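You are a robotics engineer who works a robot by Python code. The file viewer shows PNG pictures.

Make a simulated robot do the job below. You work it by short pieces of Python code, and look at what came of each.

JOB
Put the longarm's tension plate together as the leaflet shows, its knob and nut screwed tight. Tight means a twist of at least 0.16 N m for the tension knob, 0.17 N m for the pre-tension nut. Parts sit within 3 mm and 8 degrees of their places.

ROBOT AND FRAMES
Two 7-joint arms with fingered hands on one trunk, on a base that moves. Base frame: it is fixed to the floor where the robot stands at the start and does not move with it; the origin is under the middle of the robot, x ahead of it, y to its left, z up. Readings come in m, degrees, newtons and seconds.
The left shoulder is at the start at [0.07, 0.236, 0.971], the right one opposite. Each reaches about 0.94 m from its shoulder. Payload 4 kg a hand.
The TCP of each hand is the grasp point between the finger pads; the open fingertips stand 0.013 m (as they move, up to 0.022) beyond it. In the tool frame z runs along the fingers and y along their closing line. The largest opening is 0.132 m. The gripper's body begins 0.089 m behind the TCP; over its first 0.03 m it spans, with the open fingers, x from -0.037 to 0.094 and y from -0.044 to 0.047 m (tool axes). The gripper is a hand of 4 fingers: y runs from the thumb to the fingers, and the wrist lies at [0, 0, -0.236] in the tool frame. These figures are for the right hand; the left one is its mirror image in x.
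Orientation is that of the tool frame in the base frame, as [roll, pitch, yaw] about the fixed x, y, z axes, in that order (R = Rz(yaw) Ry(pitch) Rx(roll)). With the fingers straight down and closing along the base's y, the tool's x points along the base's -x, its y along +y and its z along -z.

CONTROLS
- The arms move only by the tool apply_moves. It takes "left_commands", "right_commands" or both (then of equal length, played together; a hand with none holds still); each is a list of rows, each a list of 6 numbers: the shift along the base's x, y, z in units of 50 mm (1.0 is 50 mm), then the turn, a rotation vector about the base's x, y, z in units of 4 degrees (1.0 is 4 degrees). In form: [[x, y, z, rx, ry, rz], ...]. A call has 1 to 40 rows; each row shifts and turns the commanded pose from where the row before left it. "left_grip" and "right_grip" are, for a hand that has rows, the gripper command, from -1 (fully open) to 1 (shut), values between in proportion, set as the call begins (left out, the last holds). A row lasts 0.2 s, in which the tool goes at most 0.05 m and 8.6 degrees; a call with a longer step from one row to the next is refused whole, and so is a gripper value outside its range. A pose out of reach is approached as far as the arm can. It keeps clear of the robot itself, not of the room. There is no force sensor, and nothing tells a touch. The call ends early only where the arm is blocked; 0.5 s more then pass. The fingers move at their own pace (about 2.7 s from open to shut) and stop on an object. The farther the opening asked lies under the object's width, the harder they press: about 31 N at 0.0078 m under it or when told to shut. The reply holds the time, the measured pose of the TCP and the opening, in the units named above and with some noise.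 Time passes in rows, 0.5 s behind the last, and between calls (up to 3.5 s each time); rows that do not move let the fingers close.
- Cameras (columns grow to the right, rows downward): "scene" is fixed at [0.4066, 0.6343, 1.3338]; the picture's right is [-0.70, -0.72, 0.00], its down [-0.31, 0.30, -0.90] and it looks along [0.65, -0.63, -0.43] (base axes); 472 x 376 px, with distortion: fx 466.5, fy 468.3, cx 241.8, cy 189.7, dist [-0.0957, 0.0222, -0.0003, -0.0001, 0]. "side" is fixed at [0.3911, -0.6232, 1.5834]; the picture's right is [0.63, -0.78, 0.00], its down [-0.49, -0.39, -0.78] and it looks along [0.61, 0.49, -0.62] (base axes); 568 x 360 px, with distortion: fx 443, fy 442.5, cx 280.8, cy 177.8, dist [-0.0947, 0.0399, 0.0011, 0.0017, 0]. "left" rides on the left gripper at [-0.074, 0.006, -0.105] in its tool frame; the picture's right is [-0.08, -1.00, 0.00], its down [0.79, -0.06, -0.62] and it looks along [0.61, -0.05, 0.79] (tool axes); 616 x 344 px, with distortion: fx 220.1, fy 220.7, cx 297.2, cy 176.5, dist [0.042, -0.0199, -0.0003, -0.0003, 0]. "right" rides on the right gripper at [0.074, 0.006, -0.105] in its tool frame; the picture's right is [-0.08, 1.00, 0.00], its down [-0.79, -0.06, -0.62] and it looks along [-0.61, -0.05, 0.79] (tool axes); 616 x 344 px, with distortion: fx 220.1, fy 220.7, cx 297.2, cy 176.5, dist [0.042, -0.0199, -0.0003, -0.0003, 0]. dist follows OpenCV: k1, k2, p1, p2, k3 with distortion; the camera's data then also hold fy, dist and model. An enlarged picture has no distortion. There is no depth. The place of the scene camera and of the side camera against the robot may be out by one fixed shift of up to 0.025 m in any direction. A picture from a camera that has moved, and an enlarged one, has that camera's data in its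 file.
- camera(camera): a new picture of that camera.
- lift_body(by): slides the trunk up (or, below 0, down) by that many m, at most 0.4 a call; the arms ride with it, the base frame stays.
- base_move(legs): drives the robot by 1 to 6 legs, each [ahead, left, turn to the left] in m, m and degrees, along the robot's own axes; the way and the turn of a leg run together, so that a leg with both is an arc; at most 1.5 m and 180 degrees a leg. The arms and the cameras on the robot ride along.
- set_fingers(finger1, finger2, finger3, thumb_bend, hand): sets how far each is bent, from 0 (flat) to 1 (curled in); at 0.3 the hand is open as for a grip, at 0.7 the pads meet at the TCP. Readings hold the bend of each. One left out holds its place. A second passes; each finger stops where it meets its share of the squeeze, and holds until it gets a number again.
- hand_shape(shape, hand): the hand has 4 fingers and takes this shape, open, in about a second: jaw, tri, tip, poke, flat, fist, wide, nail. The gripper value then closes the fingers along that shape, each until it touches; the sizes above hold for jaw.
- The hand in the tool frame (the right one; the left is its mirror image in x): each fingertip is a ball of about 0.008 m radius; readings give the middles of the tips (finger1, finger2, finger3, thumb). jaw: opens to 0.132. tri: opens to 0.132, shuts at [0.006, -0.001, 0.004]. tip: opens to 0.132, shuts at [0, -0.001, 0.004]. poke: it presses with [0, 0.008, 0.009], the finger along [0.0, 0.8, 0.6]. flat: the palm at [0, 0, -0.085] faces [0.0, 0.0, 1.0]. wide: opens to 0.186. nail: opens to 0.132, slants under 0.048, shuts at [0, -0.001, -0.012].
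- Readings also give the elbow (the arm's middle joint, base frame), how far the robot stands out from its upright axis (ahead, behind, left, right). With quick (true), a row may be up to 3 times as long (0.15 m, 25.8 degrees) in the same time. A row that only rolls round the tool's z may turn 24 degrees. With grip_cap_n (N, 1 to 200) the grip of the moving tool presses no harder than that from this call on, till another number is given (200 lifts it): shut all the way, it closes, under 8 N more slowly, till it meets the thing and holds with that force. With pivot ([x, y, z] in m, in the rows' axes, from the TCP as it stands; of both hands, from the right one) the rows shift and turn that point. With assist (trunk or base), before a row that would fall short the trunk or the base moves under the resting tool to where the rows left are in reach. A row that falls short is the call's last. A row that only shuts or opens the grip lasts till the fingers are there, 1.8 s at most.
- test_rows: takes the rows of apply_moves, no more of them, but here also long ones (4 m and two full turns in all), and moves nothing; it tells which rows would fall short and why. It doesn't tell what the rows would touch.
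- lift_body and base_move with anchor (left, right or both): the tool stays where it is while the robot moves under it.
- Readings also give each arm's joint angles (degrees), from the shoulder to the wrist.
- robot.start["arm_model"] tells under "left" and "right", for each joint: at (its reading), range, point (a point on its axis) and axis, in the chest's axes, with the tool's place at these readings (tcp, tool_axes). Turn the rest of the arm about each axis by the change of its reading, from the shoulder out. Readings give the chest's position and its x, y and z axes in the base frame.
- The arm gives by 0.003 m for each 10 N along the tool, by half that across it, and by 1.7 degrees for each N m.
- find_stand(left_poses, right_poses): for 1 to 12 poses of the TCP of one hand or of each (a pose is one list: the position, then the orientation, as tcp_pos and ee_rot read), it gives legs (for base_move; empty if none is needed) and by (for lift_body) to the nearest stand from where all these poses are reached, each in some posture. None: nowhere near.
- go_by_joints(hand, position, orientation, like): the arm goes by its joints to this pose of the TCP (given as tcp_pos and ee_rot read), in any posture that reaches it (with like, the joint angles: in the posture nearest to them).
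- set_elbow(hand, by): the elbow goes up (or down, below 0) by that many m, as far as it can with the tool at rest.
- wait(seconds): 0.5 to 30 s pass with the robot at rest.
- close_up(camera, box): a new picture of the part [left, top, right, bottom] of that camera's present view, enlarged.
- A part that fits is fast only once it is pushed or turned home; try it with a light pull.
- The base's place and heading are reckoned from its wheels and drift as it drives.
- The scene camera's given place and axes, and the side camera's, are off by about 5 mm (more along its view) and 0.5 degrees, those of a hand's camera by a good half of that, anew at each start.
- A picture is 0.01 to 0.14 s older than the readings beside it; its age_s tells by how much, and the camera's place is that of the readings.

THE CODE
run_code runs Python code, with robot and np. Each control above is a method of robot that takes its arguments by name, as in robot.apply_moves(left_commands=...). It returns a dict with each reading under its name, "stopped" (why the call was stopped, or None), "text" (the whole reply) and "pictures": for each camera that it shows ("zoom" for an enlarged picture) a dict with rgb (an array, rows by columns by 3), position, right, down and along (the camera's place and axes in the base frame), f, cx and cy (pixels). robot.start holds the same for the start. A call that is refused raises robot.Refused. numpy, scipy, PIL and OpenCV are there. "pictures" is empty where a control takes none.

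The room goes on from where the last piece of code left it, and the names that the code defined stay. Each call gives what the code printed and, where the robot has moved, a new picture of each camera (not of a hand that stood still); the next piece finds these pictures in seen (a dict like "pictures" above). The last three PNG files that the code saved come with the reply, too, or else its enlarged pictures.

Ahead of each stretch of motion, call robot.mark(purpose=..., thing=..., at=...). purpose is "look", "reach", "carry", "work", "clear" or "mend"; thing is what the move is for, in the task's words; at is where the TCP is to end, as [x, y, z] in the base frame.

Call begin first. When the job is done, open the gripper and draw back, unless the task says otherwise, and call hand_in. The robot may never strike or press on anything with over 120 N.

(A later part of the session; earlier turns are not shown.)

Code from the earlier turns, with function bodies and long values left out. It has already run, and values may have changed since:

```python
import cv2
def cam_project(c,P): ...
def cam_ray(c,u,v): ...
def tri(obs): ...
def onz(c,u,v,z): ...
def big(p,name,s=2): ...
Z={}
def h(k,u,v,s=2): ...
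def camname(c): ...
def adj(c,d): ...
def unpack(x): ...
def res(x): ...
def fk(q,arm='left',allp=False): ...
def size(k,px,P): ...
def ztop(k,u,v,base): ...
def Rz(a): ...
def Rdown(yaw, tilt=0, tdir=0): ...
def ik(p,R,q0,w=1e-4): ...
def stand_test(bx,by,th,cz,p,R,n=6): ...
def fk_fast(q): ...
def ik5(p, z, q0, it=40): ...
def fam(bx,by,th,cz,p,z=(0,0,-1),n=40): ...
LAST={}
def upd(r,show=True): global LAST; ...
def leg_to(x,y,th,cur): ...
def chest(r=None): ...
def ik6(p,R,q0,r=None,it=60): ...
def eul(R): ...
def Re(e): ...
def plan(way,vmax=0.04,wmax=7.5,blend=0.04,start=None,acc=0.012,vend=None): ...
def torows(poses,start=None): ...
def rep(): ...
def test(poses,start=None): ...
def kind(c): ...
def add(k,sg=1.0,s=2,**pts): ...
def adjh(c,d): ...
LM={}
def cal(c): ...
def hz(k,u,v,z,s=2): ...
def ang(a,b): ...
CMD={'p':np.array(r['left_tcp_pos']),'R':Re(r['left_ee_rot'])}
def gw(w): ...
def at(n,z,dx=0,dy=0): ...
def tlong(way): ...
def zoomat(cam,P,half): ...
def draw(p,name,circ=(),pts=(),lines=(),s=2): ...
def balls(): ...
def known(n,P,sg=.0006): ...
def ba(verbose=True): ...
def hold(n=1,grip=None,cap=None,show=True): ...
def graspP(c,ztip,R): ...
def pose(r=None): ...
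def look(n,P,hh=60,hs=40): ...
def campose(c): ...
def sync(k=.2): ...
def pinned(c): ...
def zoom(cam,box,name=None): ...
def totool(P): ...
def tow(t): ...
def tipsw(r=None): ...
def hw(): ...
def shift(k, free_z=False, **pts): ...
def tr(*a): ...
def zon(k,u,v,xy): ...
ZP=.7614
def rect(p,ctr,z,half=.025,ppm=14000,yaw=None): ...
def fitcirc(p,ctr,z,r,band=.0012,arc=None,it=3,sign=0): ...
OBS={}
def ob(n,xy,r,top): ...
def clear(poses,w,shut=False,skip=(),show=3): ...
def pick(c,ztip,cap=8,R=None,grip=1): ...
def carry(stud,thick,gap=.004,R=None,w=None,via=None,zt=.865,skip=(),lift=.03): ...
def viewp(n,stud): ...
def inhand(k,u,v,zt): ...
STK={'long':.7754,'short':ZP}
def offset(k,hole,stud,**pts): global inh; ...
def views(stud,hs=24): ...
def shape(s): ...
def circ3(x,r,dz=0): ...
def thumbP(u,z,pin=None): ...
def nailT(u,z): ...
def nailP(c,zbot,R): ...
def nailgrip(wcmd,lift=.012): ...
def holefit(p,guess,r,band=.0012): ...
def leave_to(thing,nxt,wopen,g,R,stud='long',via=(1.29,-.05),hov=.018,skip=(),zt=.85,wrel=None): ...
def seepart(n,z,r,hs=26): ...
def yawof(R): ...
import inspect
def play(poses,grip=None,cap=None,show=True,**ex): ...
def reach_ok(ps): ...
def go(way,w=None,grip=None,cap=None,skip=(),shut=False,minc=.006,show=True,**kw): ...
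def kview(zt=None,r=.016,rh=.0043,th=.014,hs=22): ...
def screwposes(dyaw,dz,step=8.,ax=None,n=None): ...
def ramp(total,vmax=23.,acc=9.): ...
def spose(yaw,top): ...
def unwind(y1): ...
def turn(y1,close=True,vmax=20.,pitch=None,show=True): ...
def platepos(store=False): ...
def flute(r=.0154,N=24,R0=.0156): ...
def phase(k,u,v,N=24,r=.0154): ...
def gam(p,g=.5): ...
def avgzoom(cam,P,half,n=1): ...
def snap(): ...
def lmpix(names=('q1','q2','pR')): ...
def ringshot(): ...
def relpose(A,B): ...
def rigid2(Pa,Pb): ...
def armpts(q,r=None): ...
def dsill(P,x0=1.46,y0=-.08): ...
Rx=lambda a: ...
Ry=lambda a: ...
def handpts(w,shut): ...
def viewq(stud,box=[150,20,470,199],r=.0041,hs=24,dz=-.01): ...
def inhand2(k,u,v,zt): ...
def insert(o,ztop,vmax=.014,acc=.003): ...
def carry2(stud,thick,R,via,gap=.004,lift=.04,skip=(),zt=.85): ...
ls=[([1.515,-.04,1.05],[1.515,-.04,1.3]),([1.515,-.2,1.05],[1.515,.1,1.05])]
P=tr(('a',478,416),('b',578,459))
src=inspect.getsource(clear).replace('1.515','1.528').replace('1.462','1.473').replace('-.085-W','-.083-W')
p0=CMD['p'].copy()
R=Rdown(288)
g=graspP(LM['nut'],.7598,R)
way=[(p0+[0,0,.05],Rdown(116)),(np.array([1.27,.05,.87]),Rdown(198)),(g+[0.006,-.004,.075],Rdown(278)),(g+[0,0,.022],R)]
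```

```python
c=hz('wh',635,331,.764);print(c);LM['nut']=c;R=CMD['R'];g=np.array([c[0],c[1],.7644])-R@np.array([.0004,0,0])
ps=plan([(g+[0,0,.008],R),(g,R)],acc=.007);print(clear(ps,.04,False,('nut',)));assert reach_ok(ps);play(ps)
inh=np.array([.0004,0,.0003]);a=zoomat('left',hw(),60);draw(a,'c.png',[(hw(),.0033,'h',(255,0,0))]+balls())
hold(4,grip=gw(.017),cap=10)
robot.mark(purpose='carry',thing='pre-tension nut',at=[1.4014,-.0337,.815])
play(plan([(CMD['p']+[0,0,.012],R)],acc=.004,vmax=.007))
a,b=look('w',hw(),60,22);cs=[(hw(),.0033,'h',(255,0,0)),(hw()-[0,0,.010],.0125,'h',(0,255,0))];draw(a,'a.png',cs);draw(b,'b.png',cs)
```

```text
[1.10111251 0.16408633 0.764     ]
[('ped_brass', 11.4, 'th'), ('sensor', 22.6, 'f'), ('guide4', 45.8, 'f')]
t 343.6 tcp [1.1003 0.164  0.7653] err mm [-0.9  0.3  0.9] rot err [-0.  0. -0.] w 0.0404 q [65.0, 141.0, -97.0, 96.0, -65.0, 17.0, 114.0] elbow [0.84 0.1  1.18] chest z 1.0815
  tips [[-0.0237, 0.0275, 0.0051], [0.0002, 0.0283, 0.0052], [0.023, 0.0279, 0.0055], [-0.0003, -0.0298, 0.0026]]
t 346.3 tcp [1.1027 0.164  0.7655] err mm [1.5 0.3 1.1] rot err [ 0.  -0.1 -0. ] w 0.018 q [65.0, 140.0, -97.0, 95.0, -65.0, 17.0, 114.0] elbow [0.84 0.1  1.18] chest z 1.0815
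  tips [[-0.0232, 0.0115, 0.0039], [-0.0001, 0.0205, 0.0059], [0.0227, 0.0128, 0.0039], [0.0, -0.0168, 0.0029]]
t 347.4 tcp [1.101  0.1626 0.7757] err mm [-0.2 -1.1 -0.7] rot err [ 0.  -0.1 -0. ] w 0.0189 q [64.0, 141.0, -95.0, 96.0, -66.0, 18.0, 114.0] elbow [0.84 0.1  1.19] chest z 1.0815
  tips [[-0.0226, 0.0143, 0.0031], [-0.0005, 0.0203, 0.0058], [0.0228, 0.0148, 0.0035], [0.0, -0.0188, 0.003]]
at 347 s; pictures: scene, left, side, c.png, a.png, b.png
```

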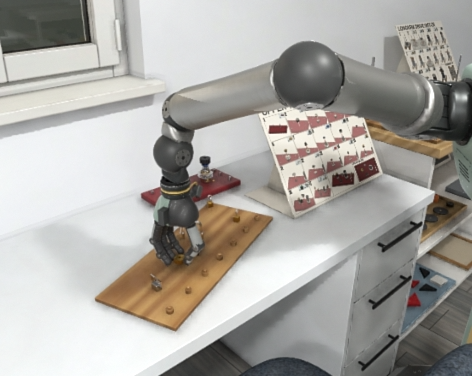

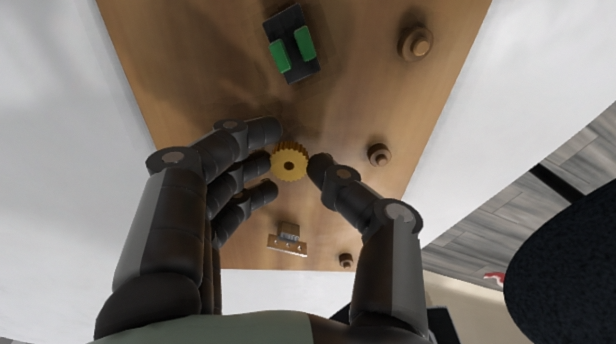

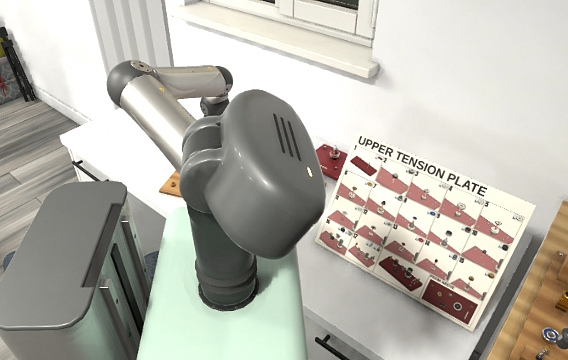

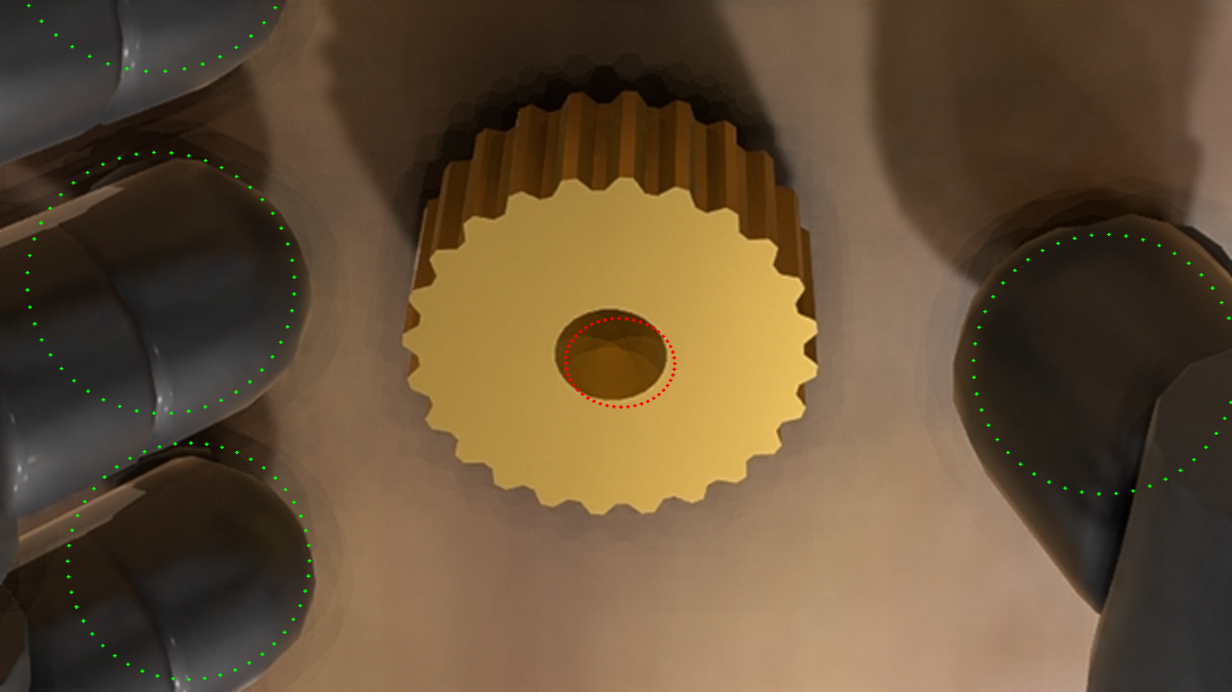

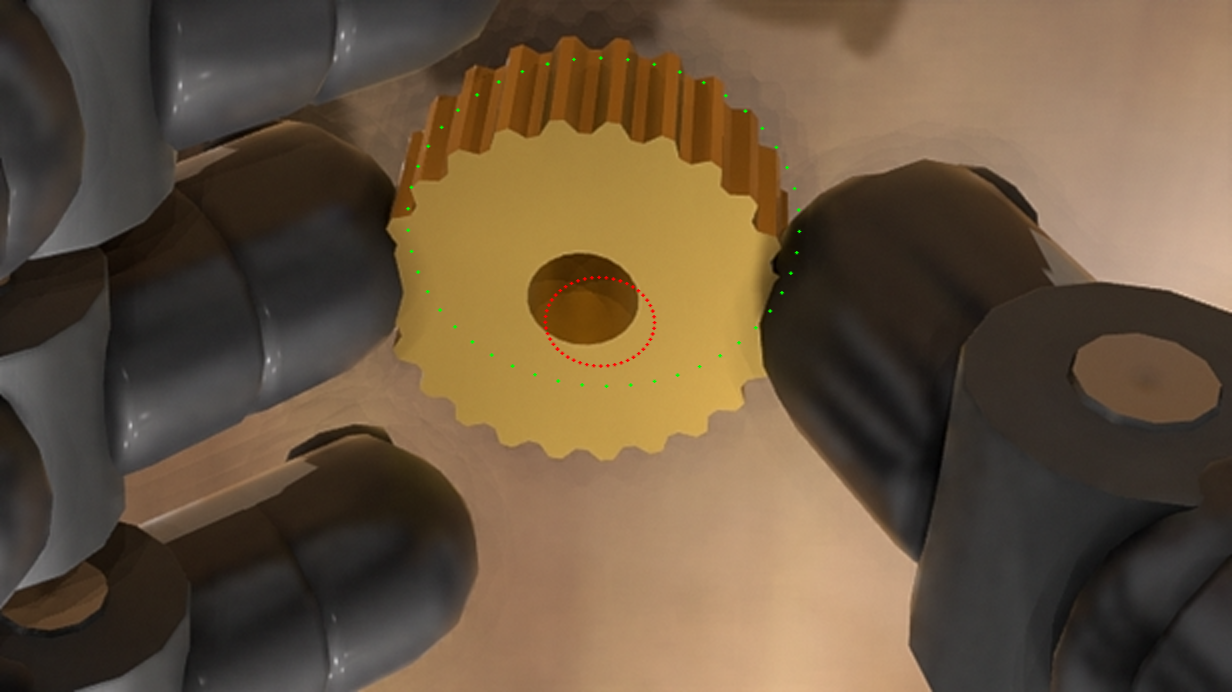

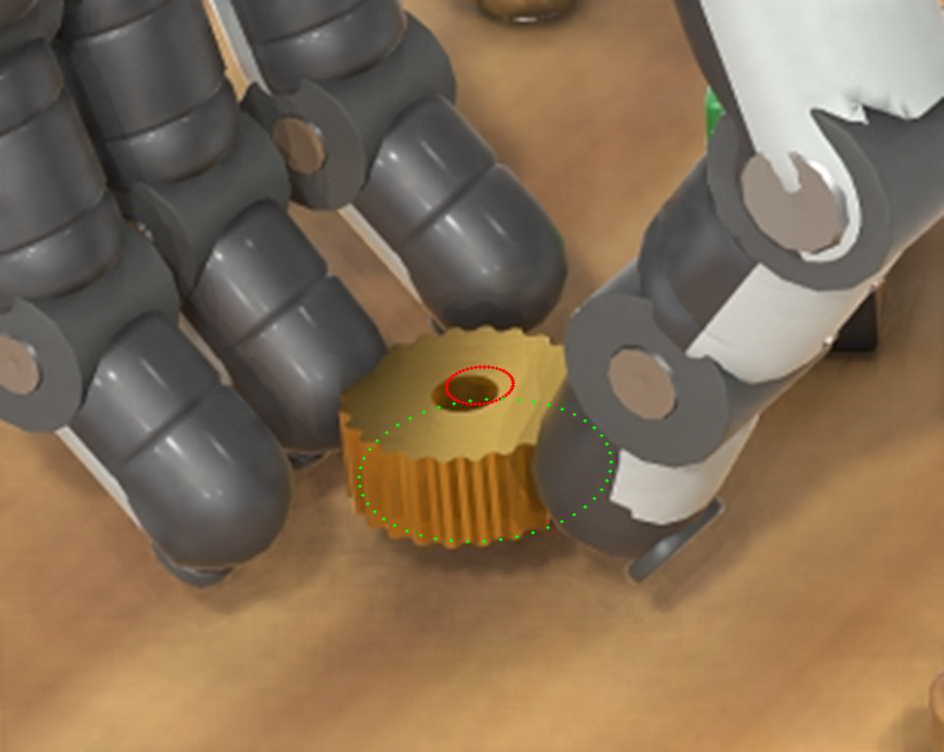

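```python
del OBS['nut']
P=tr(('wh',583,299),('ws',465,393));print(totool(P))
inh=inhand2('wh',583,299,.0016);print(inh)
carry2('short',.013,Rdown(305),(1.27,.06),gap=.004,lift=.05,zt=.86,skip=('Sstack2',))
print([l for l in LAST['text'].split('\n') if 'allow a turn' in l])
viewq('short',r=.0033,box=[150,0,470,179])
Z['y']=zoomat('left',hw()-[0,0,.015],52);draw(gam(Z['y'],.7),'c.png',[(at('short',.7968),.0058,'h',(255,255,0)),(at('short',.7828),.01,'h',(0,255,255)),(at('short',.7804),.015,'h',(0,255,255)),(hw(),.0033,'h',(255,0,0)),(hw()-[0,0,.01],.0125,'h',(0,255,0))])
```

```text
[1.1025 0.1644 0.7744] [0.44 0.44]
[0.00024547 0.00145103 0.00197067]
[-0.00028889  0.00107735  0.0016    ]
rows 14 clear [('sensor', 17.8, 'f'), ('ubar4', 29.4, 'f'), ('Sstack', 29.8, 'f')]
t 351.5 tcp [ 1.4009 -0.0335  0.8252] err mm [ 0.5  0.6 -1.6] rot err [ 0.   0.1 -0.2] w 0.0172 q [-26.0, 113.0, -15.0, 52.0, -67.0, 42.0, 146.0] elbow [ 1.1  -0.08  1.18] chest z 1.0811
  tips [[-0.0231, 0.0166, 0.0052], [-0.0005, 0.0203, 0.0058], [0.0229, 0.0165, 0.0046], [-0.0002, -0.0189, 0.0043]]
["left joints allow a turn about the tool's z of: [360.0, -40.0]"]
at 352 s; pictures: scene, left, side, a.png, b.png, c.png
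```

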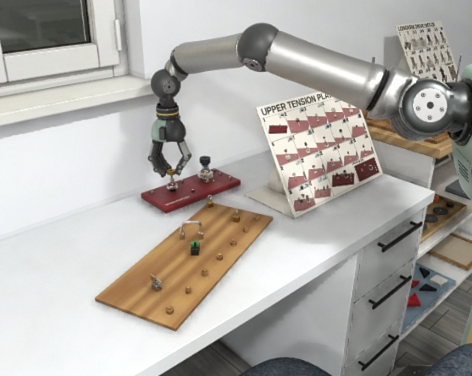

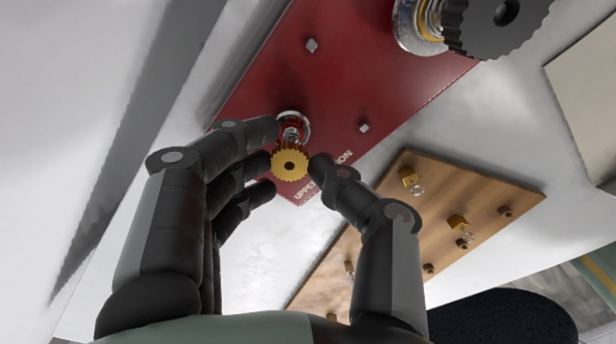

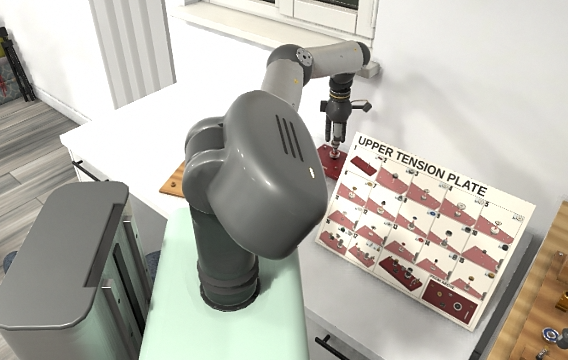

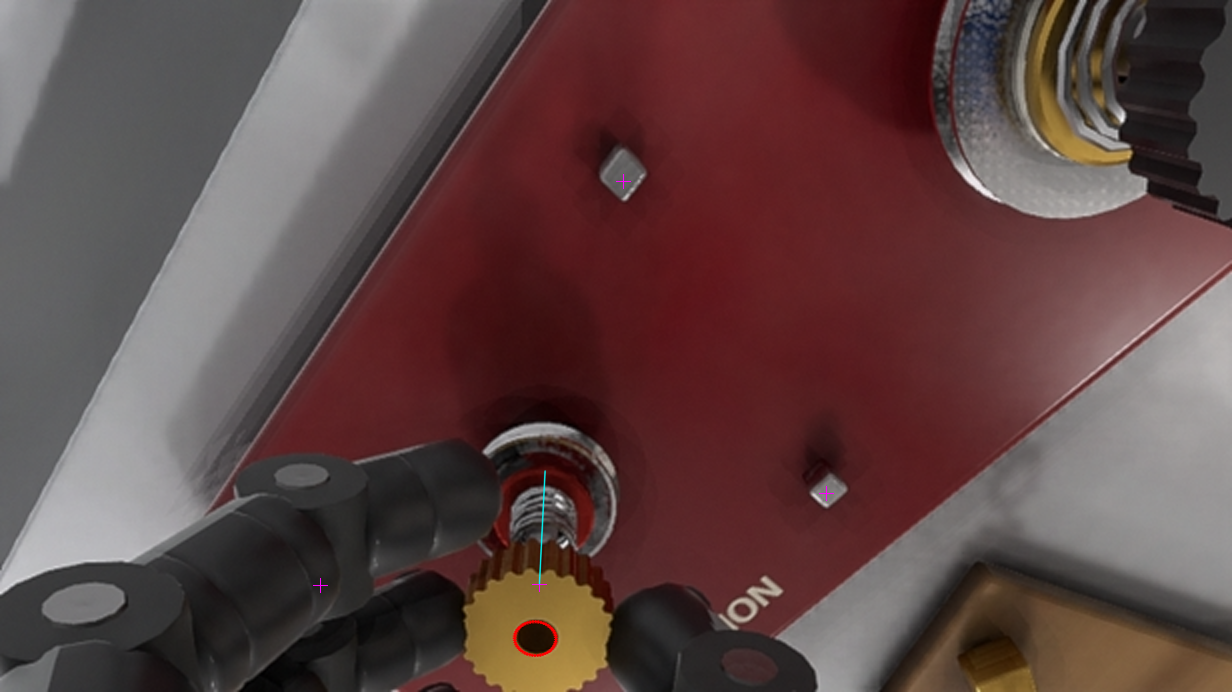

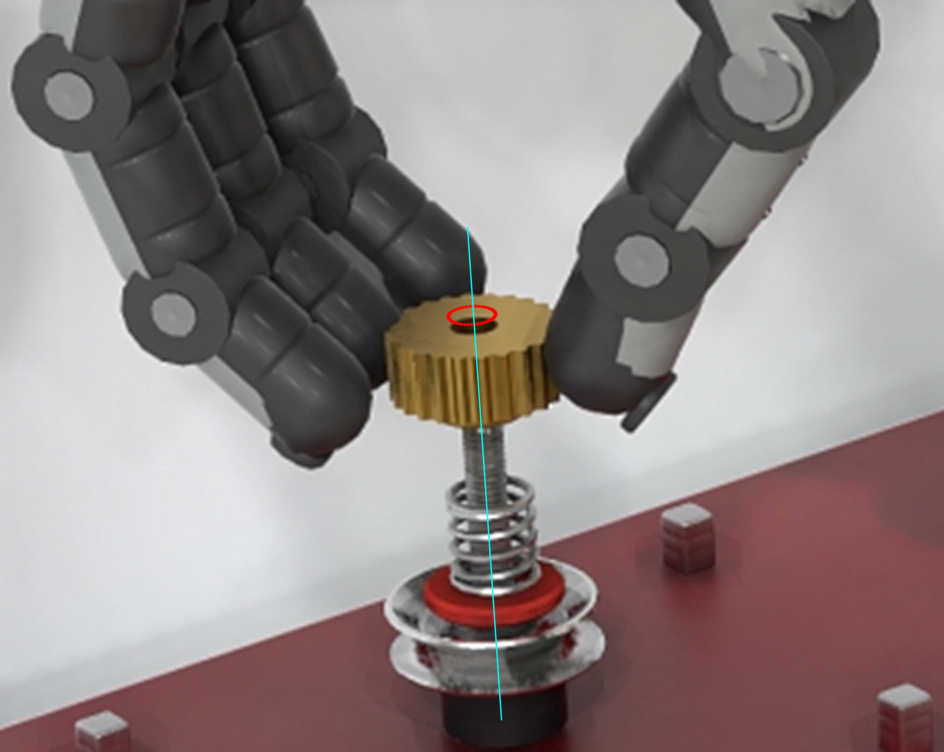

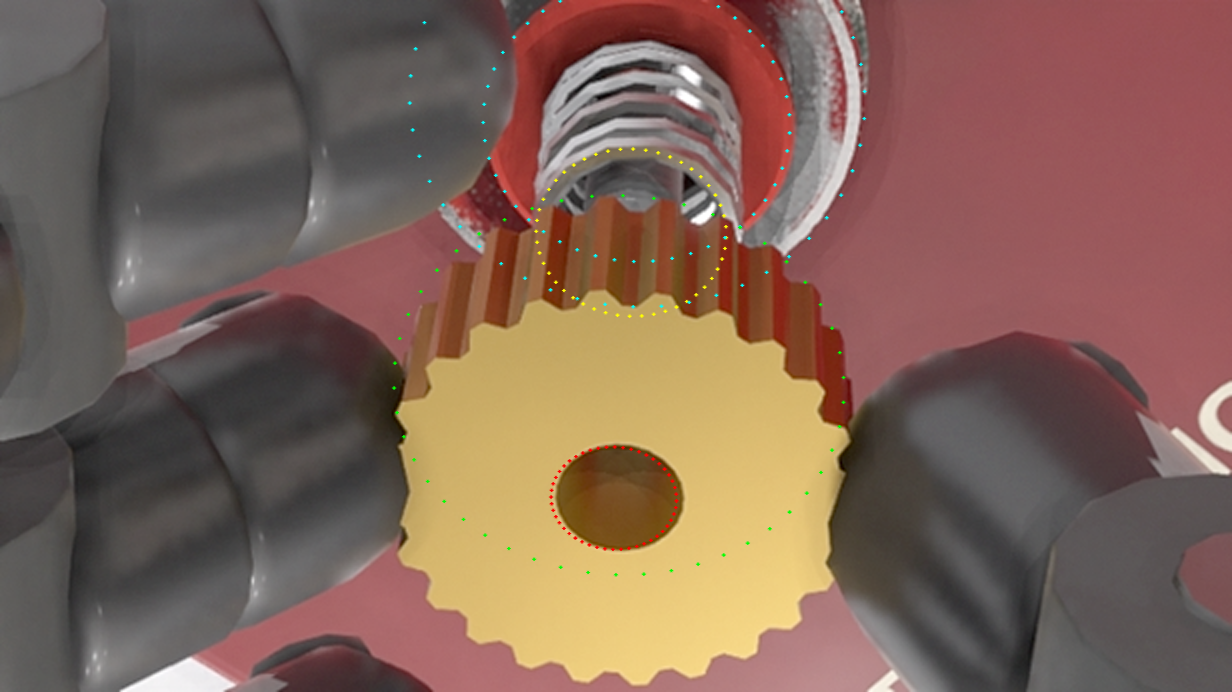

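```python
Z['xd']=zoomat('side',hw()-[0,0,.012],20);draw(Z['xd'],'a.png',[(hw(),.0033,'h',(255,0,0)),(hw()-[0,0,.01],.0125,'h',(0,255,0))],lines=[(LM['short']+[0,0,.03],at('short',ZP))])
s=shift('xh',pM=(623,173),pF=(828,490))
P=tr(('y',619,497),('xs',473,325));print((P-LM['short'])*1e3,totool(P))
```

```text
shift mm [ 0.8  -0.84  0.65] rms 0.73
[ 1.4009 -0.0331  0.8235] [0.04 0.04]
[-0.54629645  0.57971028 15.27976006] [0.00045272 0.00073738 0.00284089]
at 352 s; pictures: a.png
```

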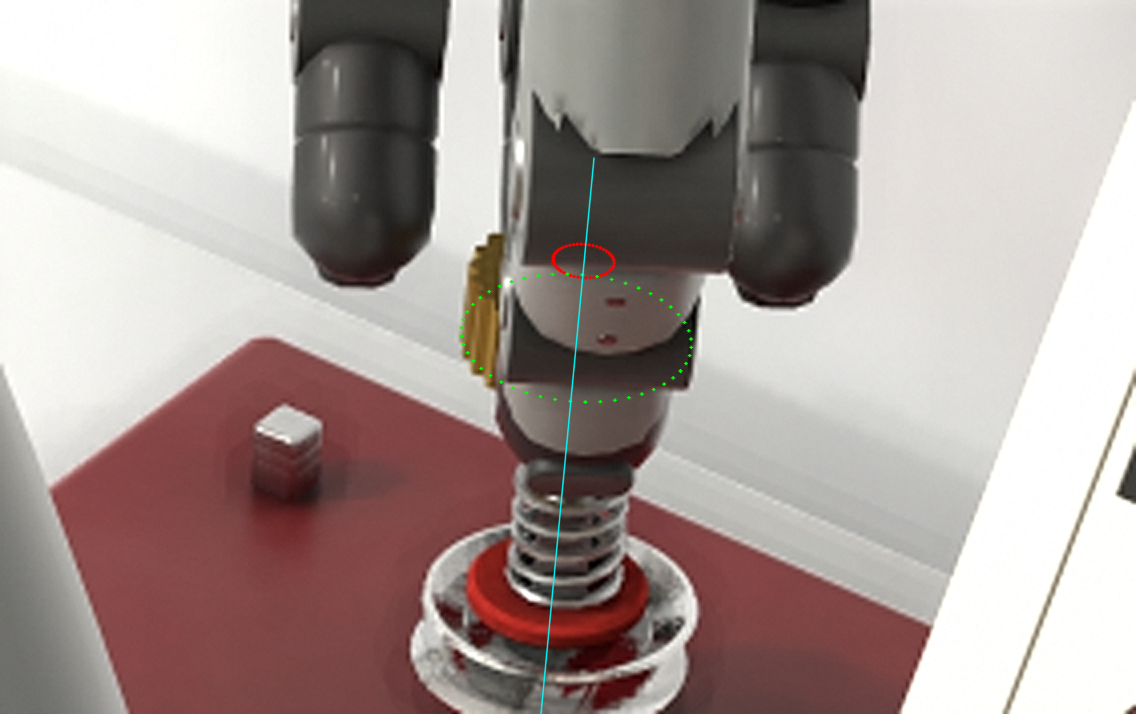

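```python
inh=inhand2('y',619,497,.002);o=np.array([-.00045,.00047])
AX=np.array([*(hw()[:2]-o),LM['short'][2]]);print(AX,hw())
insert(o,hw()[2]-.0055)
def nview(): kview(r=.0125,rh=.0033,th=.010,hs=20)
nview();print(hw())
```

```text
[ 1.40169417 -0.0340151   0.8081976 ] [ 1.40124417 -0.0335451   0.82431808]
t 352.3 tcp [ 1.4012 -0.034   0.821 ] err mm [0.2 0.4 0.2] rot err [ 0.   0.1 -0.2] w 0.0172 q [-27.0, 113.0, -15.0, 52.0, -67.0, 42.0, 147.0] elbow [ 1.1  -0.07  1.18] chest z 1.0811
  tips [[-0.0231, 0.0166, 0.0052], [-0.0005, 0.0203, 0.0058], [0.0229, 0.0165, 0.0046], [-0.0002, -0.0189, 0.0043]]
[ 1.40169417 -0.0340151   0.81881808]
at 352 s; pictures: scene, left, side, a.png, b.png
```

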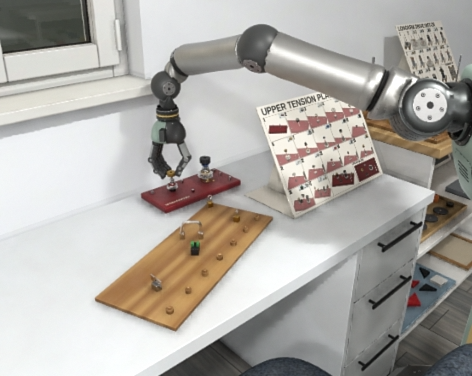

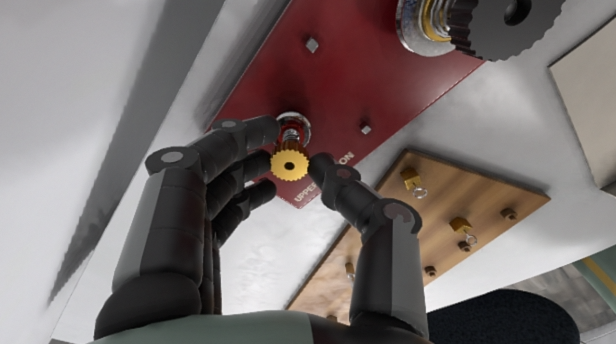

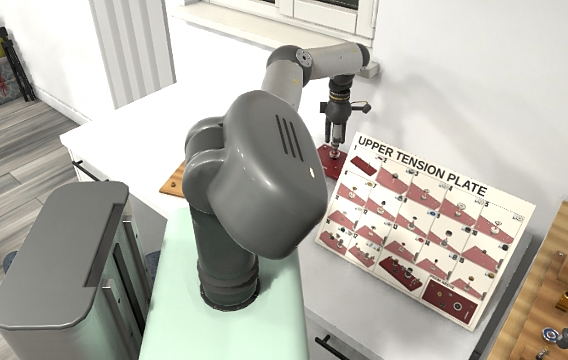

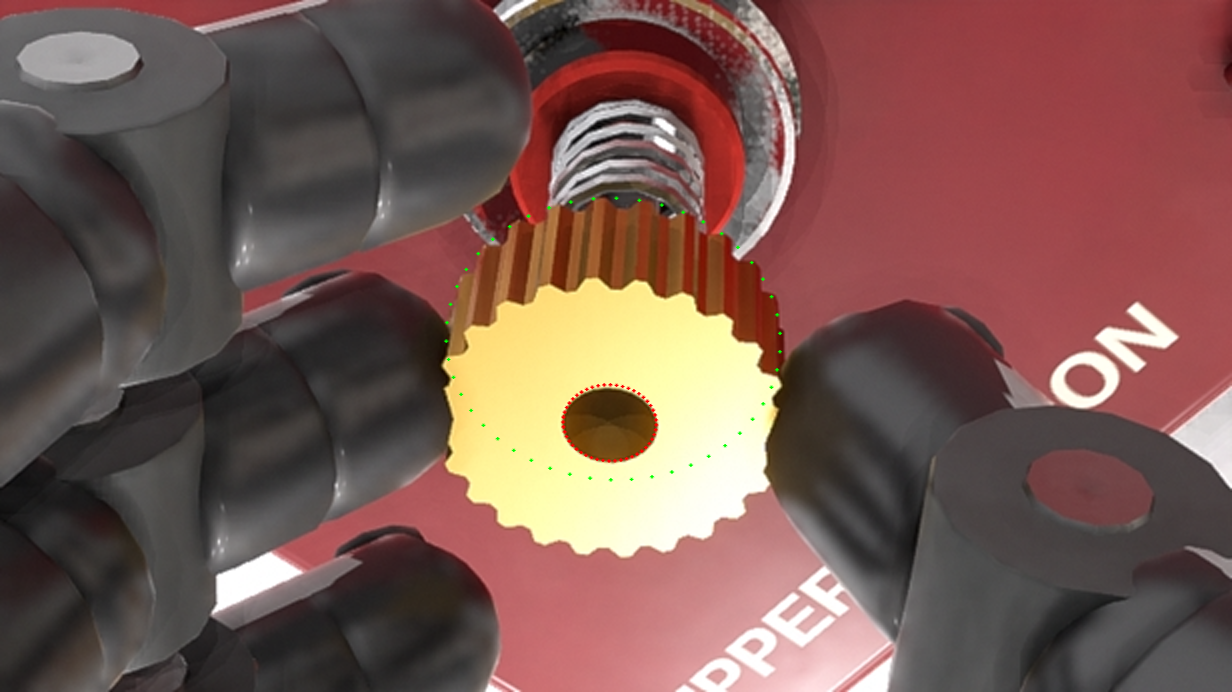

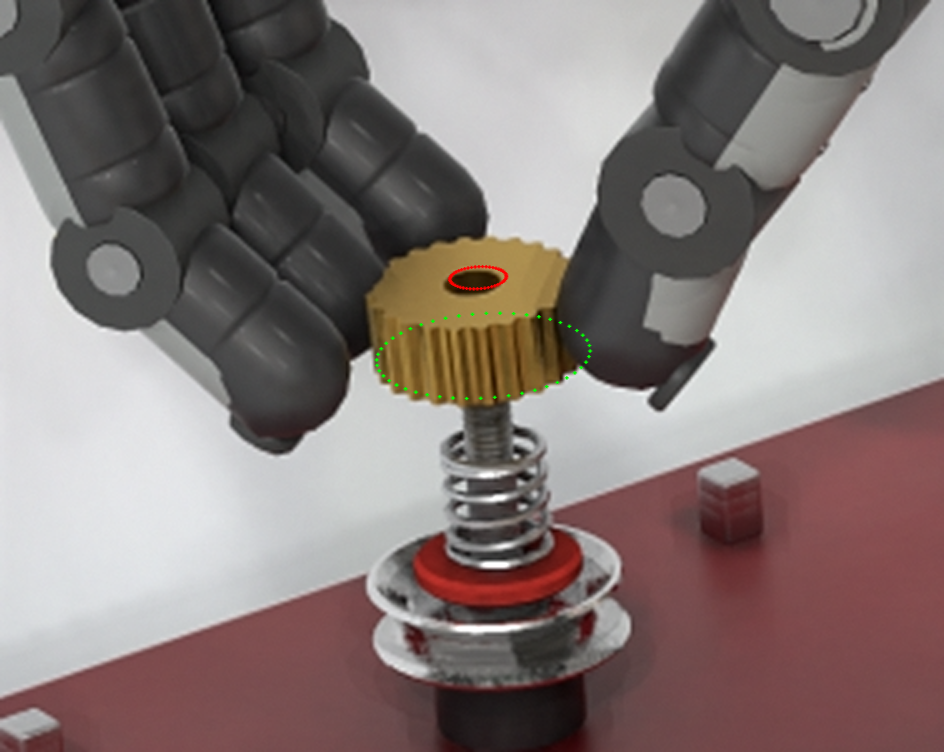

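```python
robot.mark(purpose='work',thing='pre-tension nut',at=[1.4014,-.0337,.812])
SC=dict(yaw=305.,ax=AX[:2]+np.array([-.0002,-.0001]),top=hw()[2],inh=inh+np.array([0,-.0002,0]),pitch=.001,wo=.036,wc=.017,cap=10,tilt=(0,0))
ps=[spose(305-160*t,SC['top']-.0048*min(1,t*1.5)) for t in ramp(160,16,6)];print(clear(ps,.02,True,('short','Sstack2')));assert reach_ok(ps)
play(ps);SC['yaw']=145;SC['top']-=.0048;nview();print(hw())
```

```text
[('Sstack', 19.0, 'f'), ('sill', 31.1, 'body'), ('Lstack2', 35.7, 'f')]
t 355.7 tcp [ 1.4015 -0.0335  0.8161] err mm [-0.4  0.2  0.1] rot err [0.  0.2 0.4] w 0.0172 q [-29.0, 126.0, -45.0, 66.0, -16.0, 55.0, 26.0] elbow [ 1.1  -0.12  1.23] chest z 1.0811
  tips [[-0.0231, 0.0166, 0.0052], [-0.0005, 0.0203, 0.0058], [0.0229, 0.0165, 0.0046], [-0.0002, -0.0189, 0.0043]]
[ 1.40137945 -0.03427893  0.81401808]
at 356 s; pictures: scene, left, side, a.png, b.png
```

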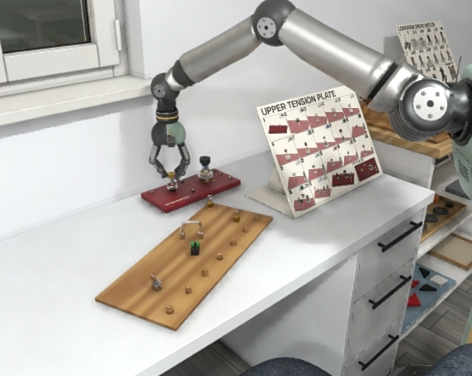

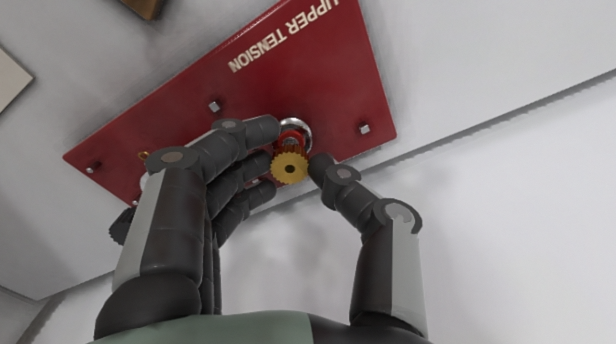

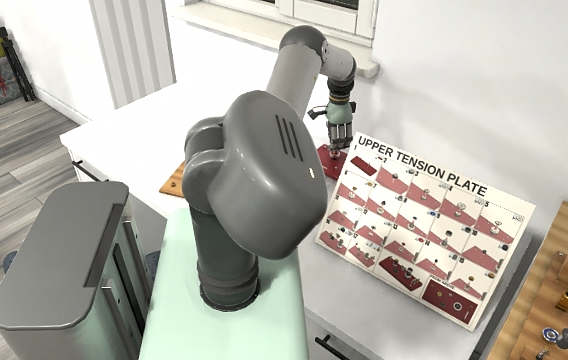

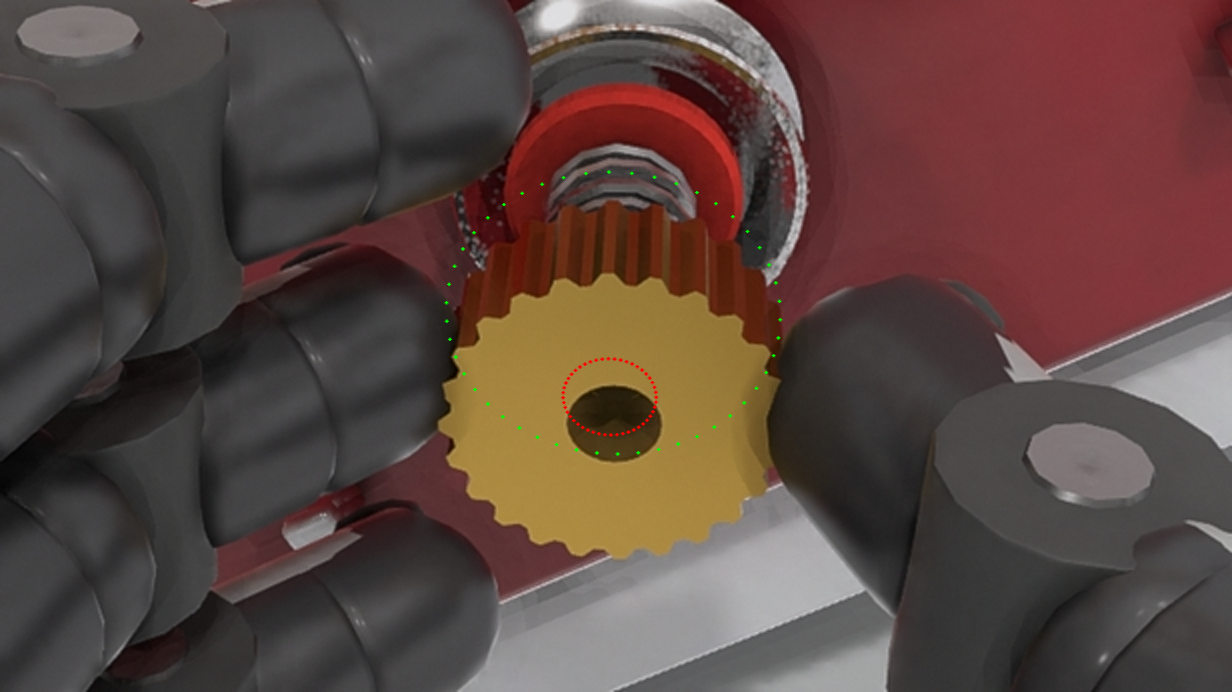

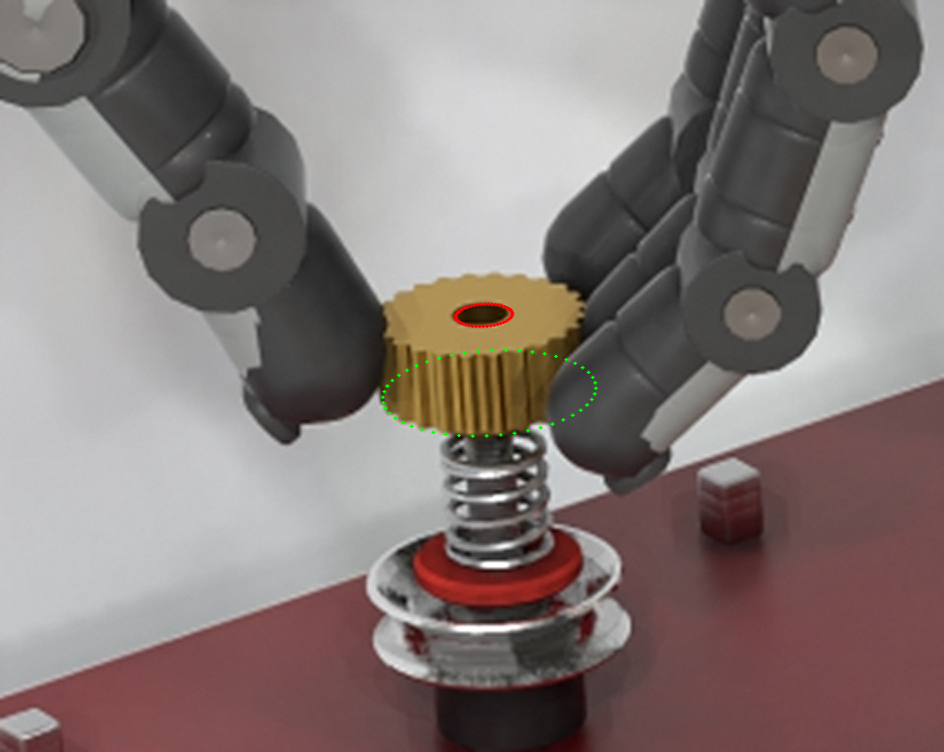

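```python
print(zon('vs',483,314.5,LM['short']))
SC['top']-=.0008;SC['inh']=SC['inh']+np.array([.0006,0,0]);inh=SC['inh'].copy()
turn(-55,close=False);nview();print(hw())
```

```text
[ 1.40117924 -0.03402855  0.81414986]
t 358.7 tcp [ 1.401  -0.034   0.8125] err mm [-0.3  0.8 -2.2] rot err [ 0.1 -0.1  0.2] w 0.0171 q [-55.0, 131.0, -68.0, 56.0, 58.0, 45.0, -120.0] elbow [ 1.13 -0.17  1.19] chest z 1.0789
  tips [[-0.0227, 0.0147, 0.0054], [-0.0005, 0.0203, 0.0058], [0.0229, 0.0165, 0.0046], [-0.0002, -0.0189, 0.0043]]
[ 1.40149417 -0.0341151   0.81266252]
at 359 s; pictures: scene, left, side, a.png, b.png
```

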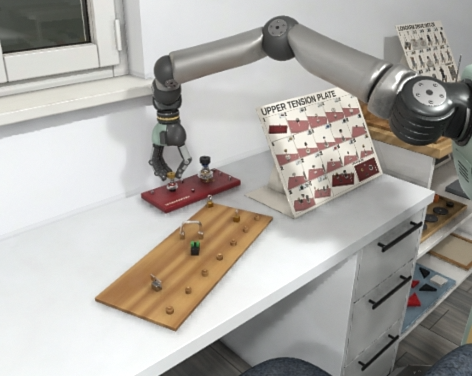

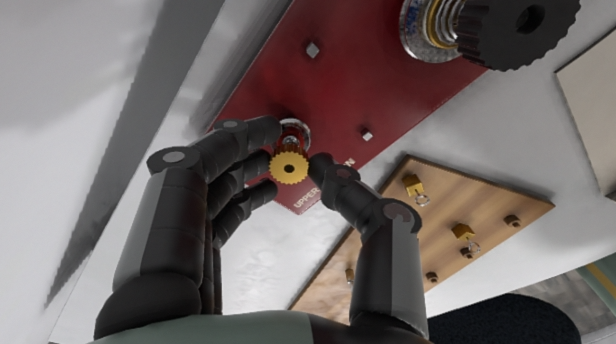

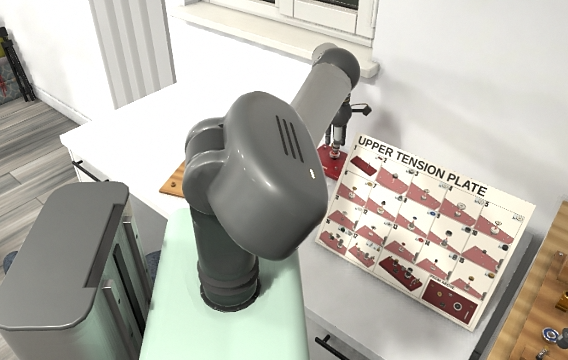

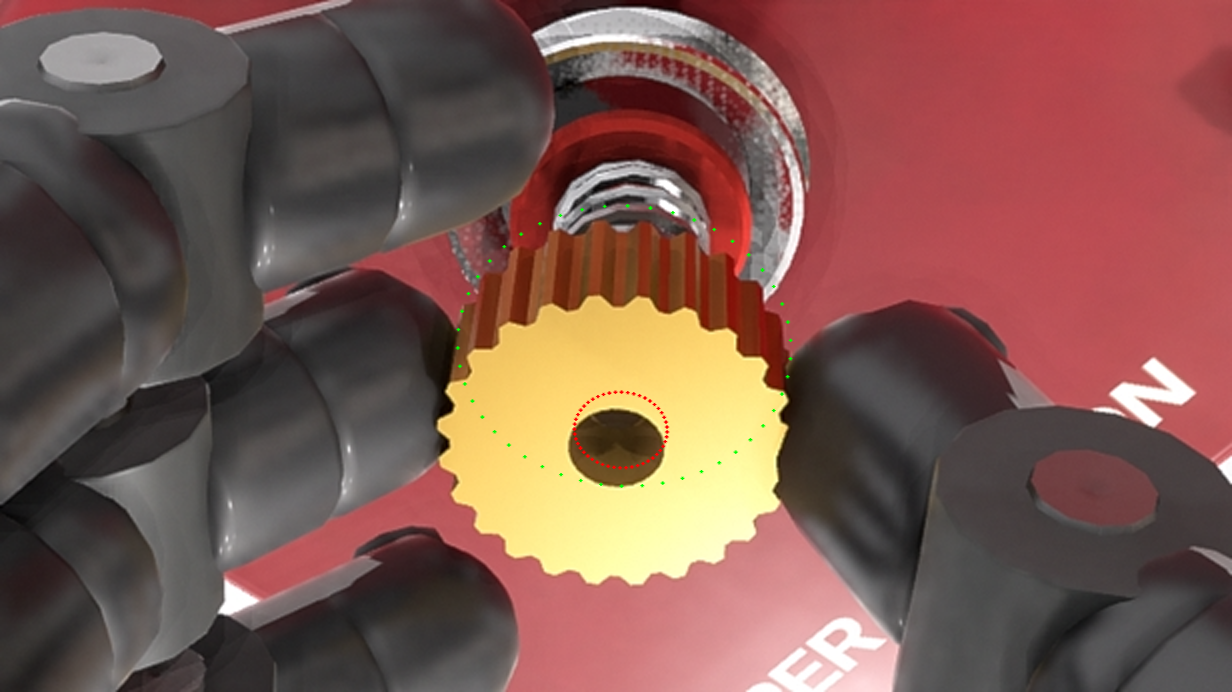

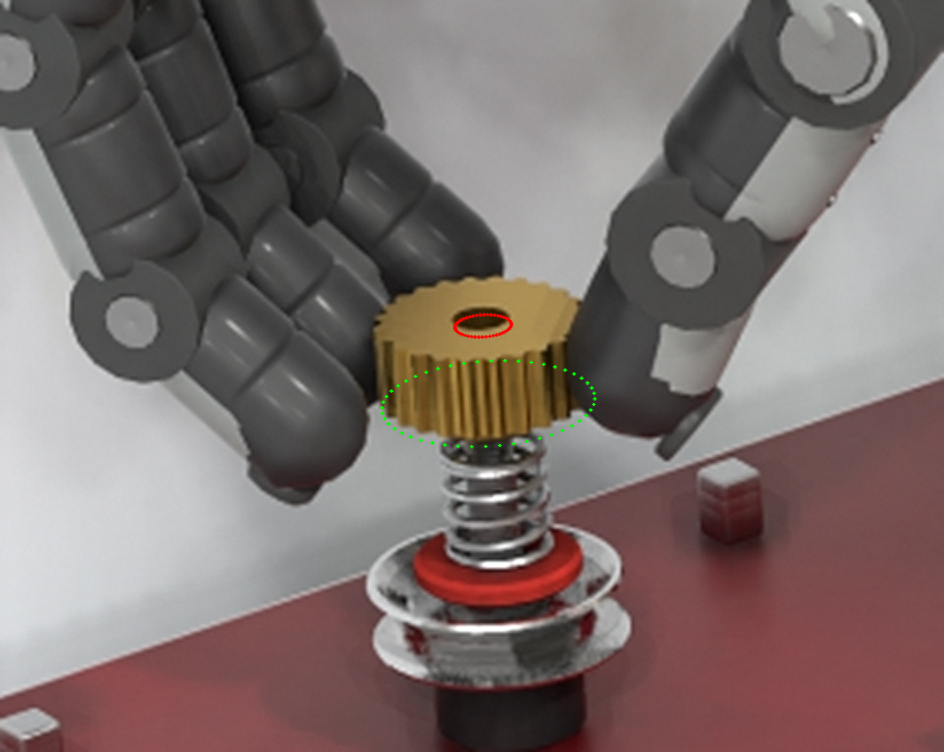

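```python
SC.update(top=.8141,inh=np.array([.0006,.0007,-.0005]),cap=12,wc=.016);inh=SC['inh'].copy()
unwind(310);turn(-60);nview();print(hw(),platepos())
```

```text
t 370.2 tcp [ 1.3985 -0.0351  0.8118] err mm [-2.7 -0.1 -0.8] rot err [-0.4  0.1  0.1] w 0.0165 q [-55.0, 131.0, -68.0, 56.0, 59.0, 44.0, -125.0] elbow [ 1.13 -0.17  1.19] chest z 1.081
  tips [[-0.0225, 0.0145, 0.0043], [-0.0007, 0.02, 0.0064], [0.0236, 0.012, 0.0037], [0.0005, -0.0172, 0.0033]]
[ 1.40149417 -0.0341151   0.81307222] [('pL', 0, 0, 1.0), ('q2', 0, 0, 1.0)]
at 370 s; pictures: scene, left, side, a.png, b.png
```

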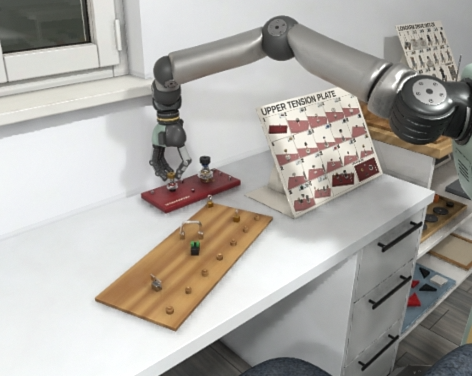

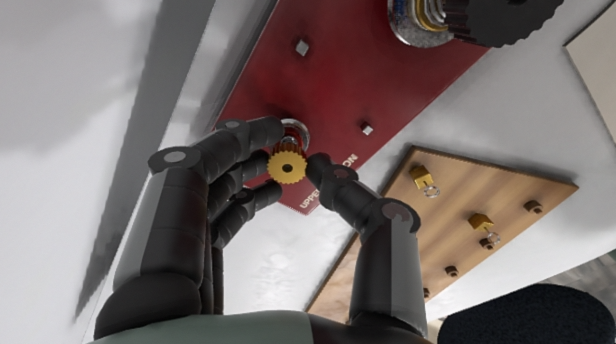

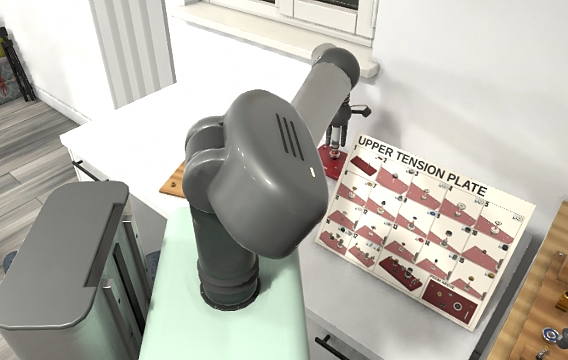

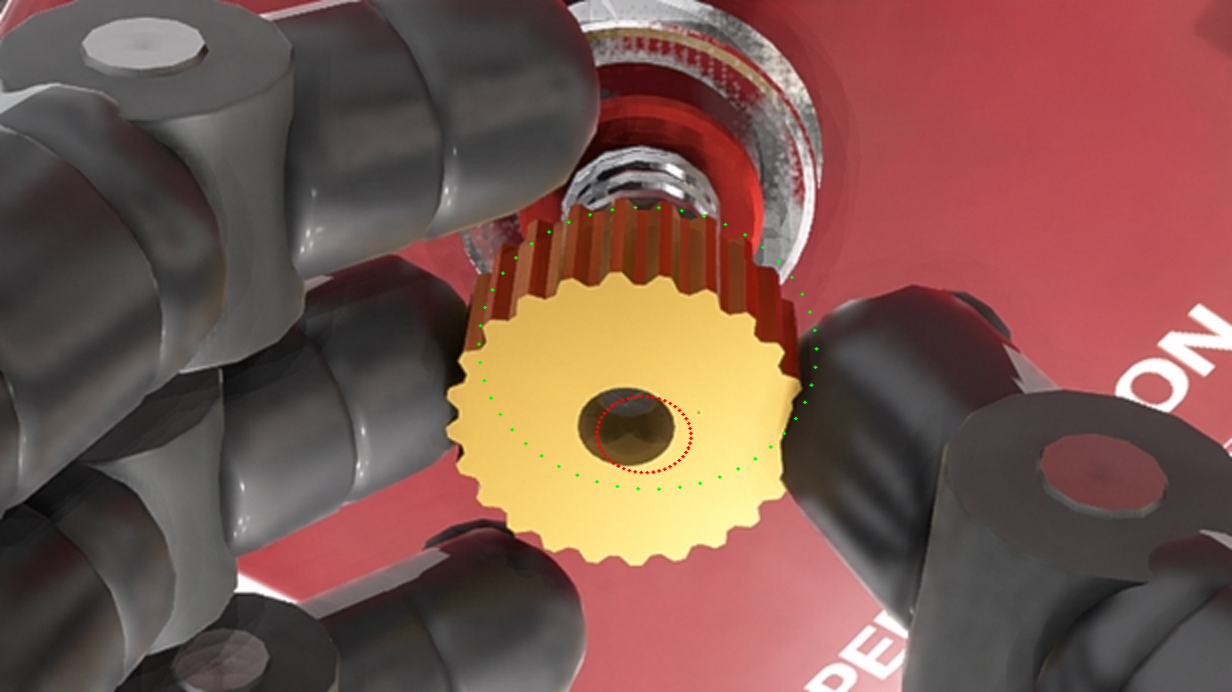

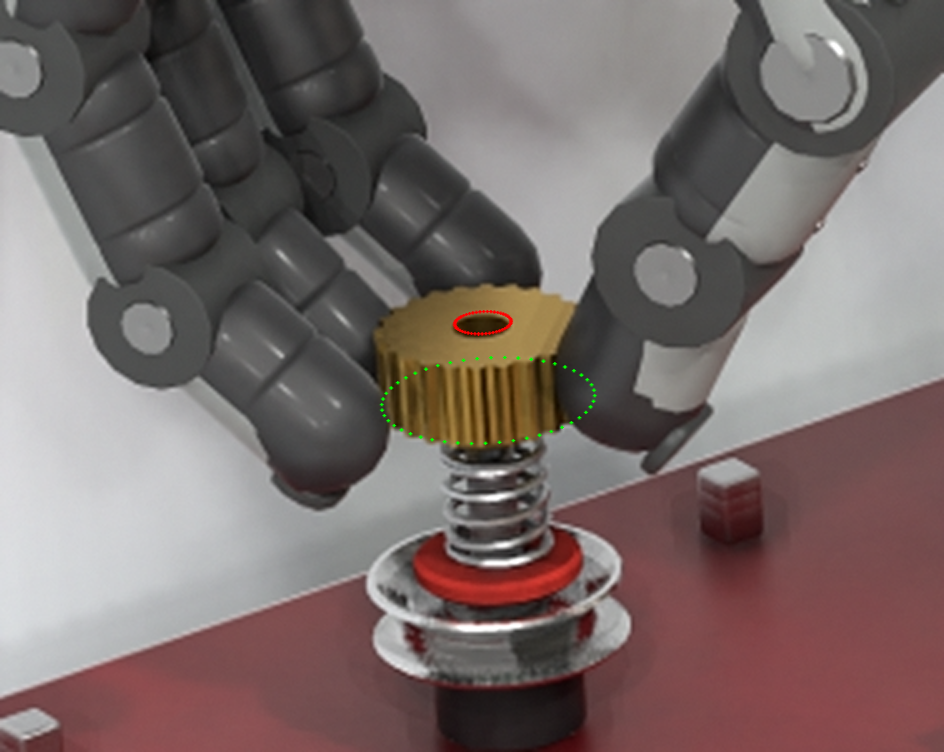

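```python
def nuth():
    p=zoomat('scene',np.array([*AX[:2],AX[2]-.002]),20);im=cv2.resize(p['rgb'],None,fx=2,fy=2,interpolation=cv2.INTER_CUBIC).astype(float)
    g=im[300:365,445:520,0];m=np.clip((np.percentile(g,70)*.62-g)/20,0,1);n,lab=cv2.connectedComponents((m>0).astype(np.uint8))
    j=lab[np.unravel_index(cv2.GaussianBlur(m,(0,0),6).argmax(),m.shape)];w=m*(lab==j);yy,xx=np.mgrid[300:365,445:520]
    return round(float((w*yy).sum()/w.sum()),2),round(float((w*xx).sum()/w.sum()),1),int(w.sum())
h0=nuth();print(h0)
unwind(315);turn(130);h1=nuth();print(h1,'expected +',185/360*7.6)
if h1[0]-h0[0]>2.8:
    turn(-55,close=False);h2=nuth();print(h2)
nview();print(hw())
```

```text
(326.15, 480.3, 922)
t 379.6 tcp [ 1.4013 -0.0323  0.81  ] err mm [-0.3  0.9 -2.1] rot err [-0.   0.4 -0.6] w 0.0178 q [-29.0, 124.0, -41.0, 65.0, -23.0, 54.0, 5.0] elbow [ 1.1  -0.11  1.23] chest z 1.0826
  tips [[-0.0229, 0.0118, 0.0028], [0.0002, 0.0183, 0.0047], [0.0225, 0.0109, 0.0041], [-0.0001, -0.019, 0.0027]]
(329.92, 480.9, 922) expected + 3.905555555555555
t 382.5 tcp [ 1.4002 -0.0345  0.8093] err mm [-1.1  0.5 -2.2] rot err [ 0.1 -0.  -0.2] w 0.0165 q [-53.0, 132.0, -67.0, 59.0, 53.0, 46.0, -124.0] elbow [ 1.13 -0.17  1.2 ] chest z 1.081
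  tips [[-0.0232, 0.0131, 0.0038], [-0.0007, 0.0201, 0.0068], [0.0226, 0.0132, 0.0037], [-0.0005, -0.0184, 0.0036]]
(333.78, 481.0, 905)
[ 1.40149417 -0.0341151   0.81204444]
at 383 s; pictures: scene, left, side, a.png, b.png
```

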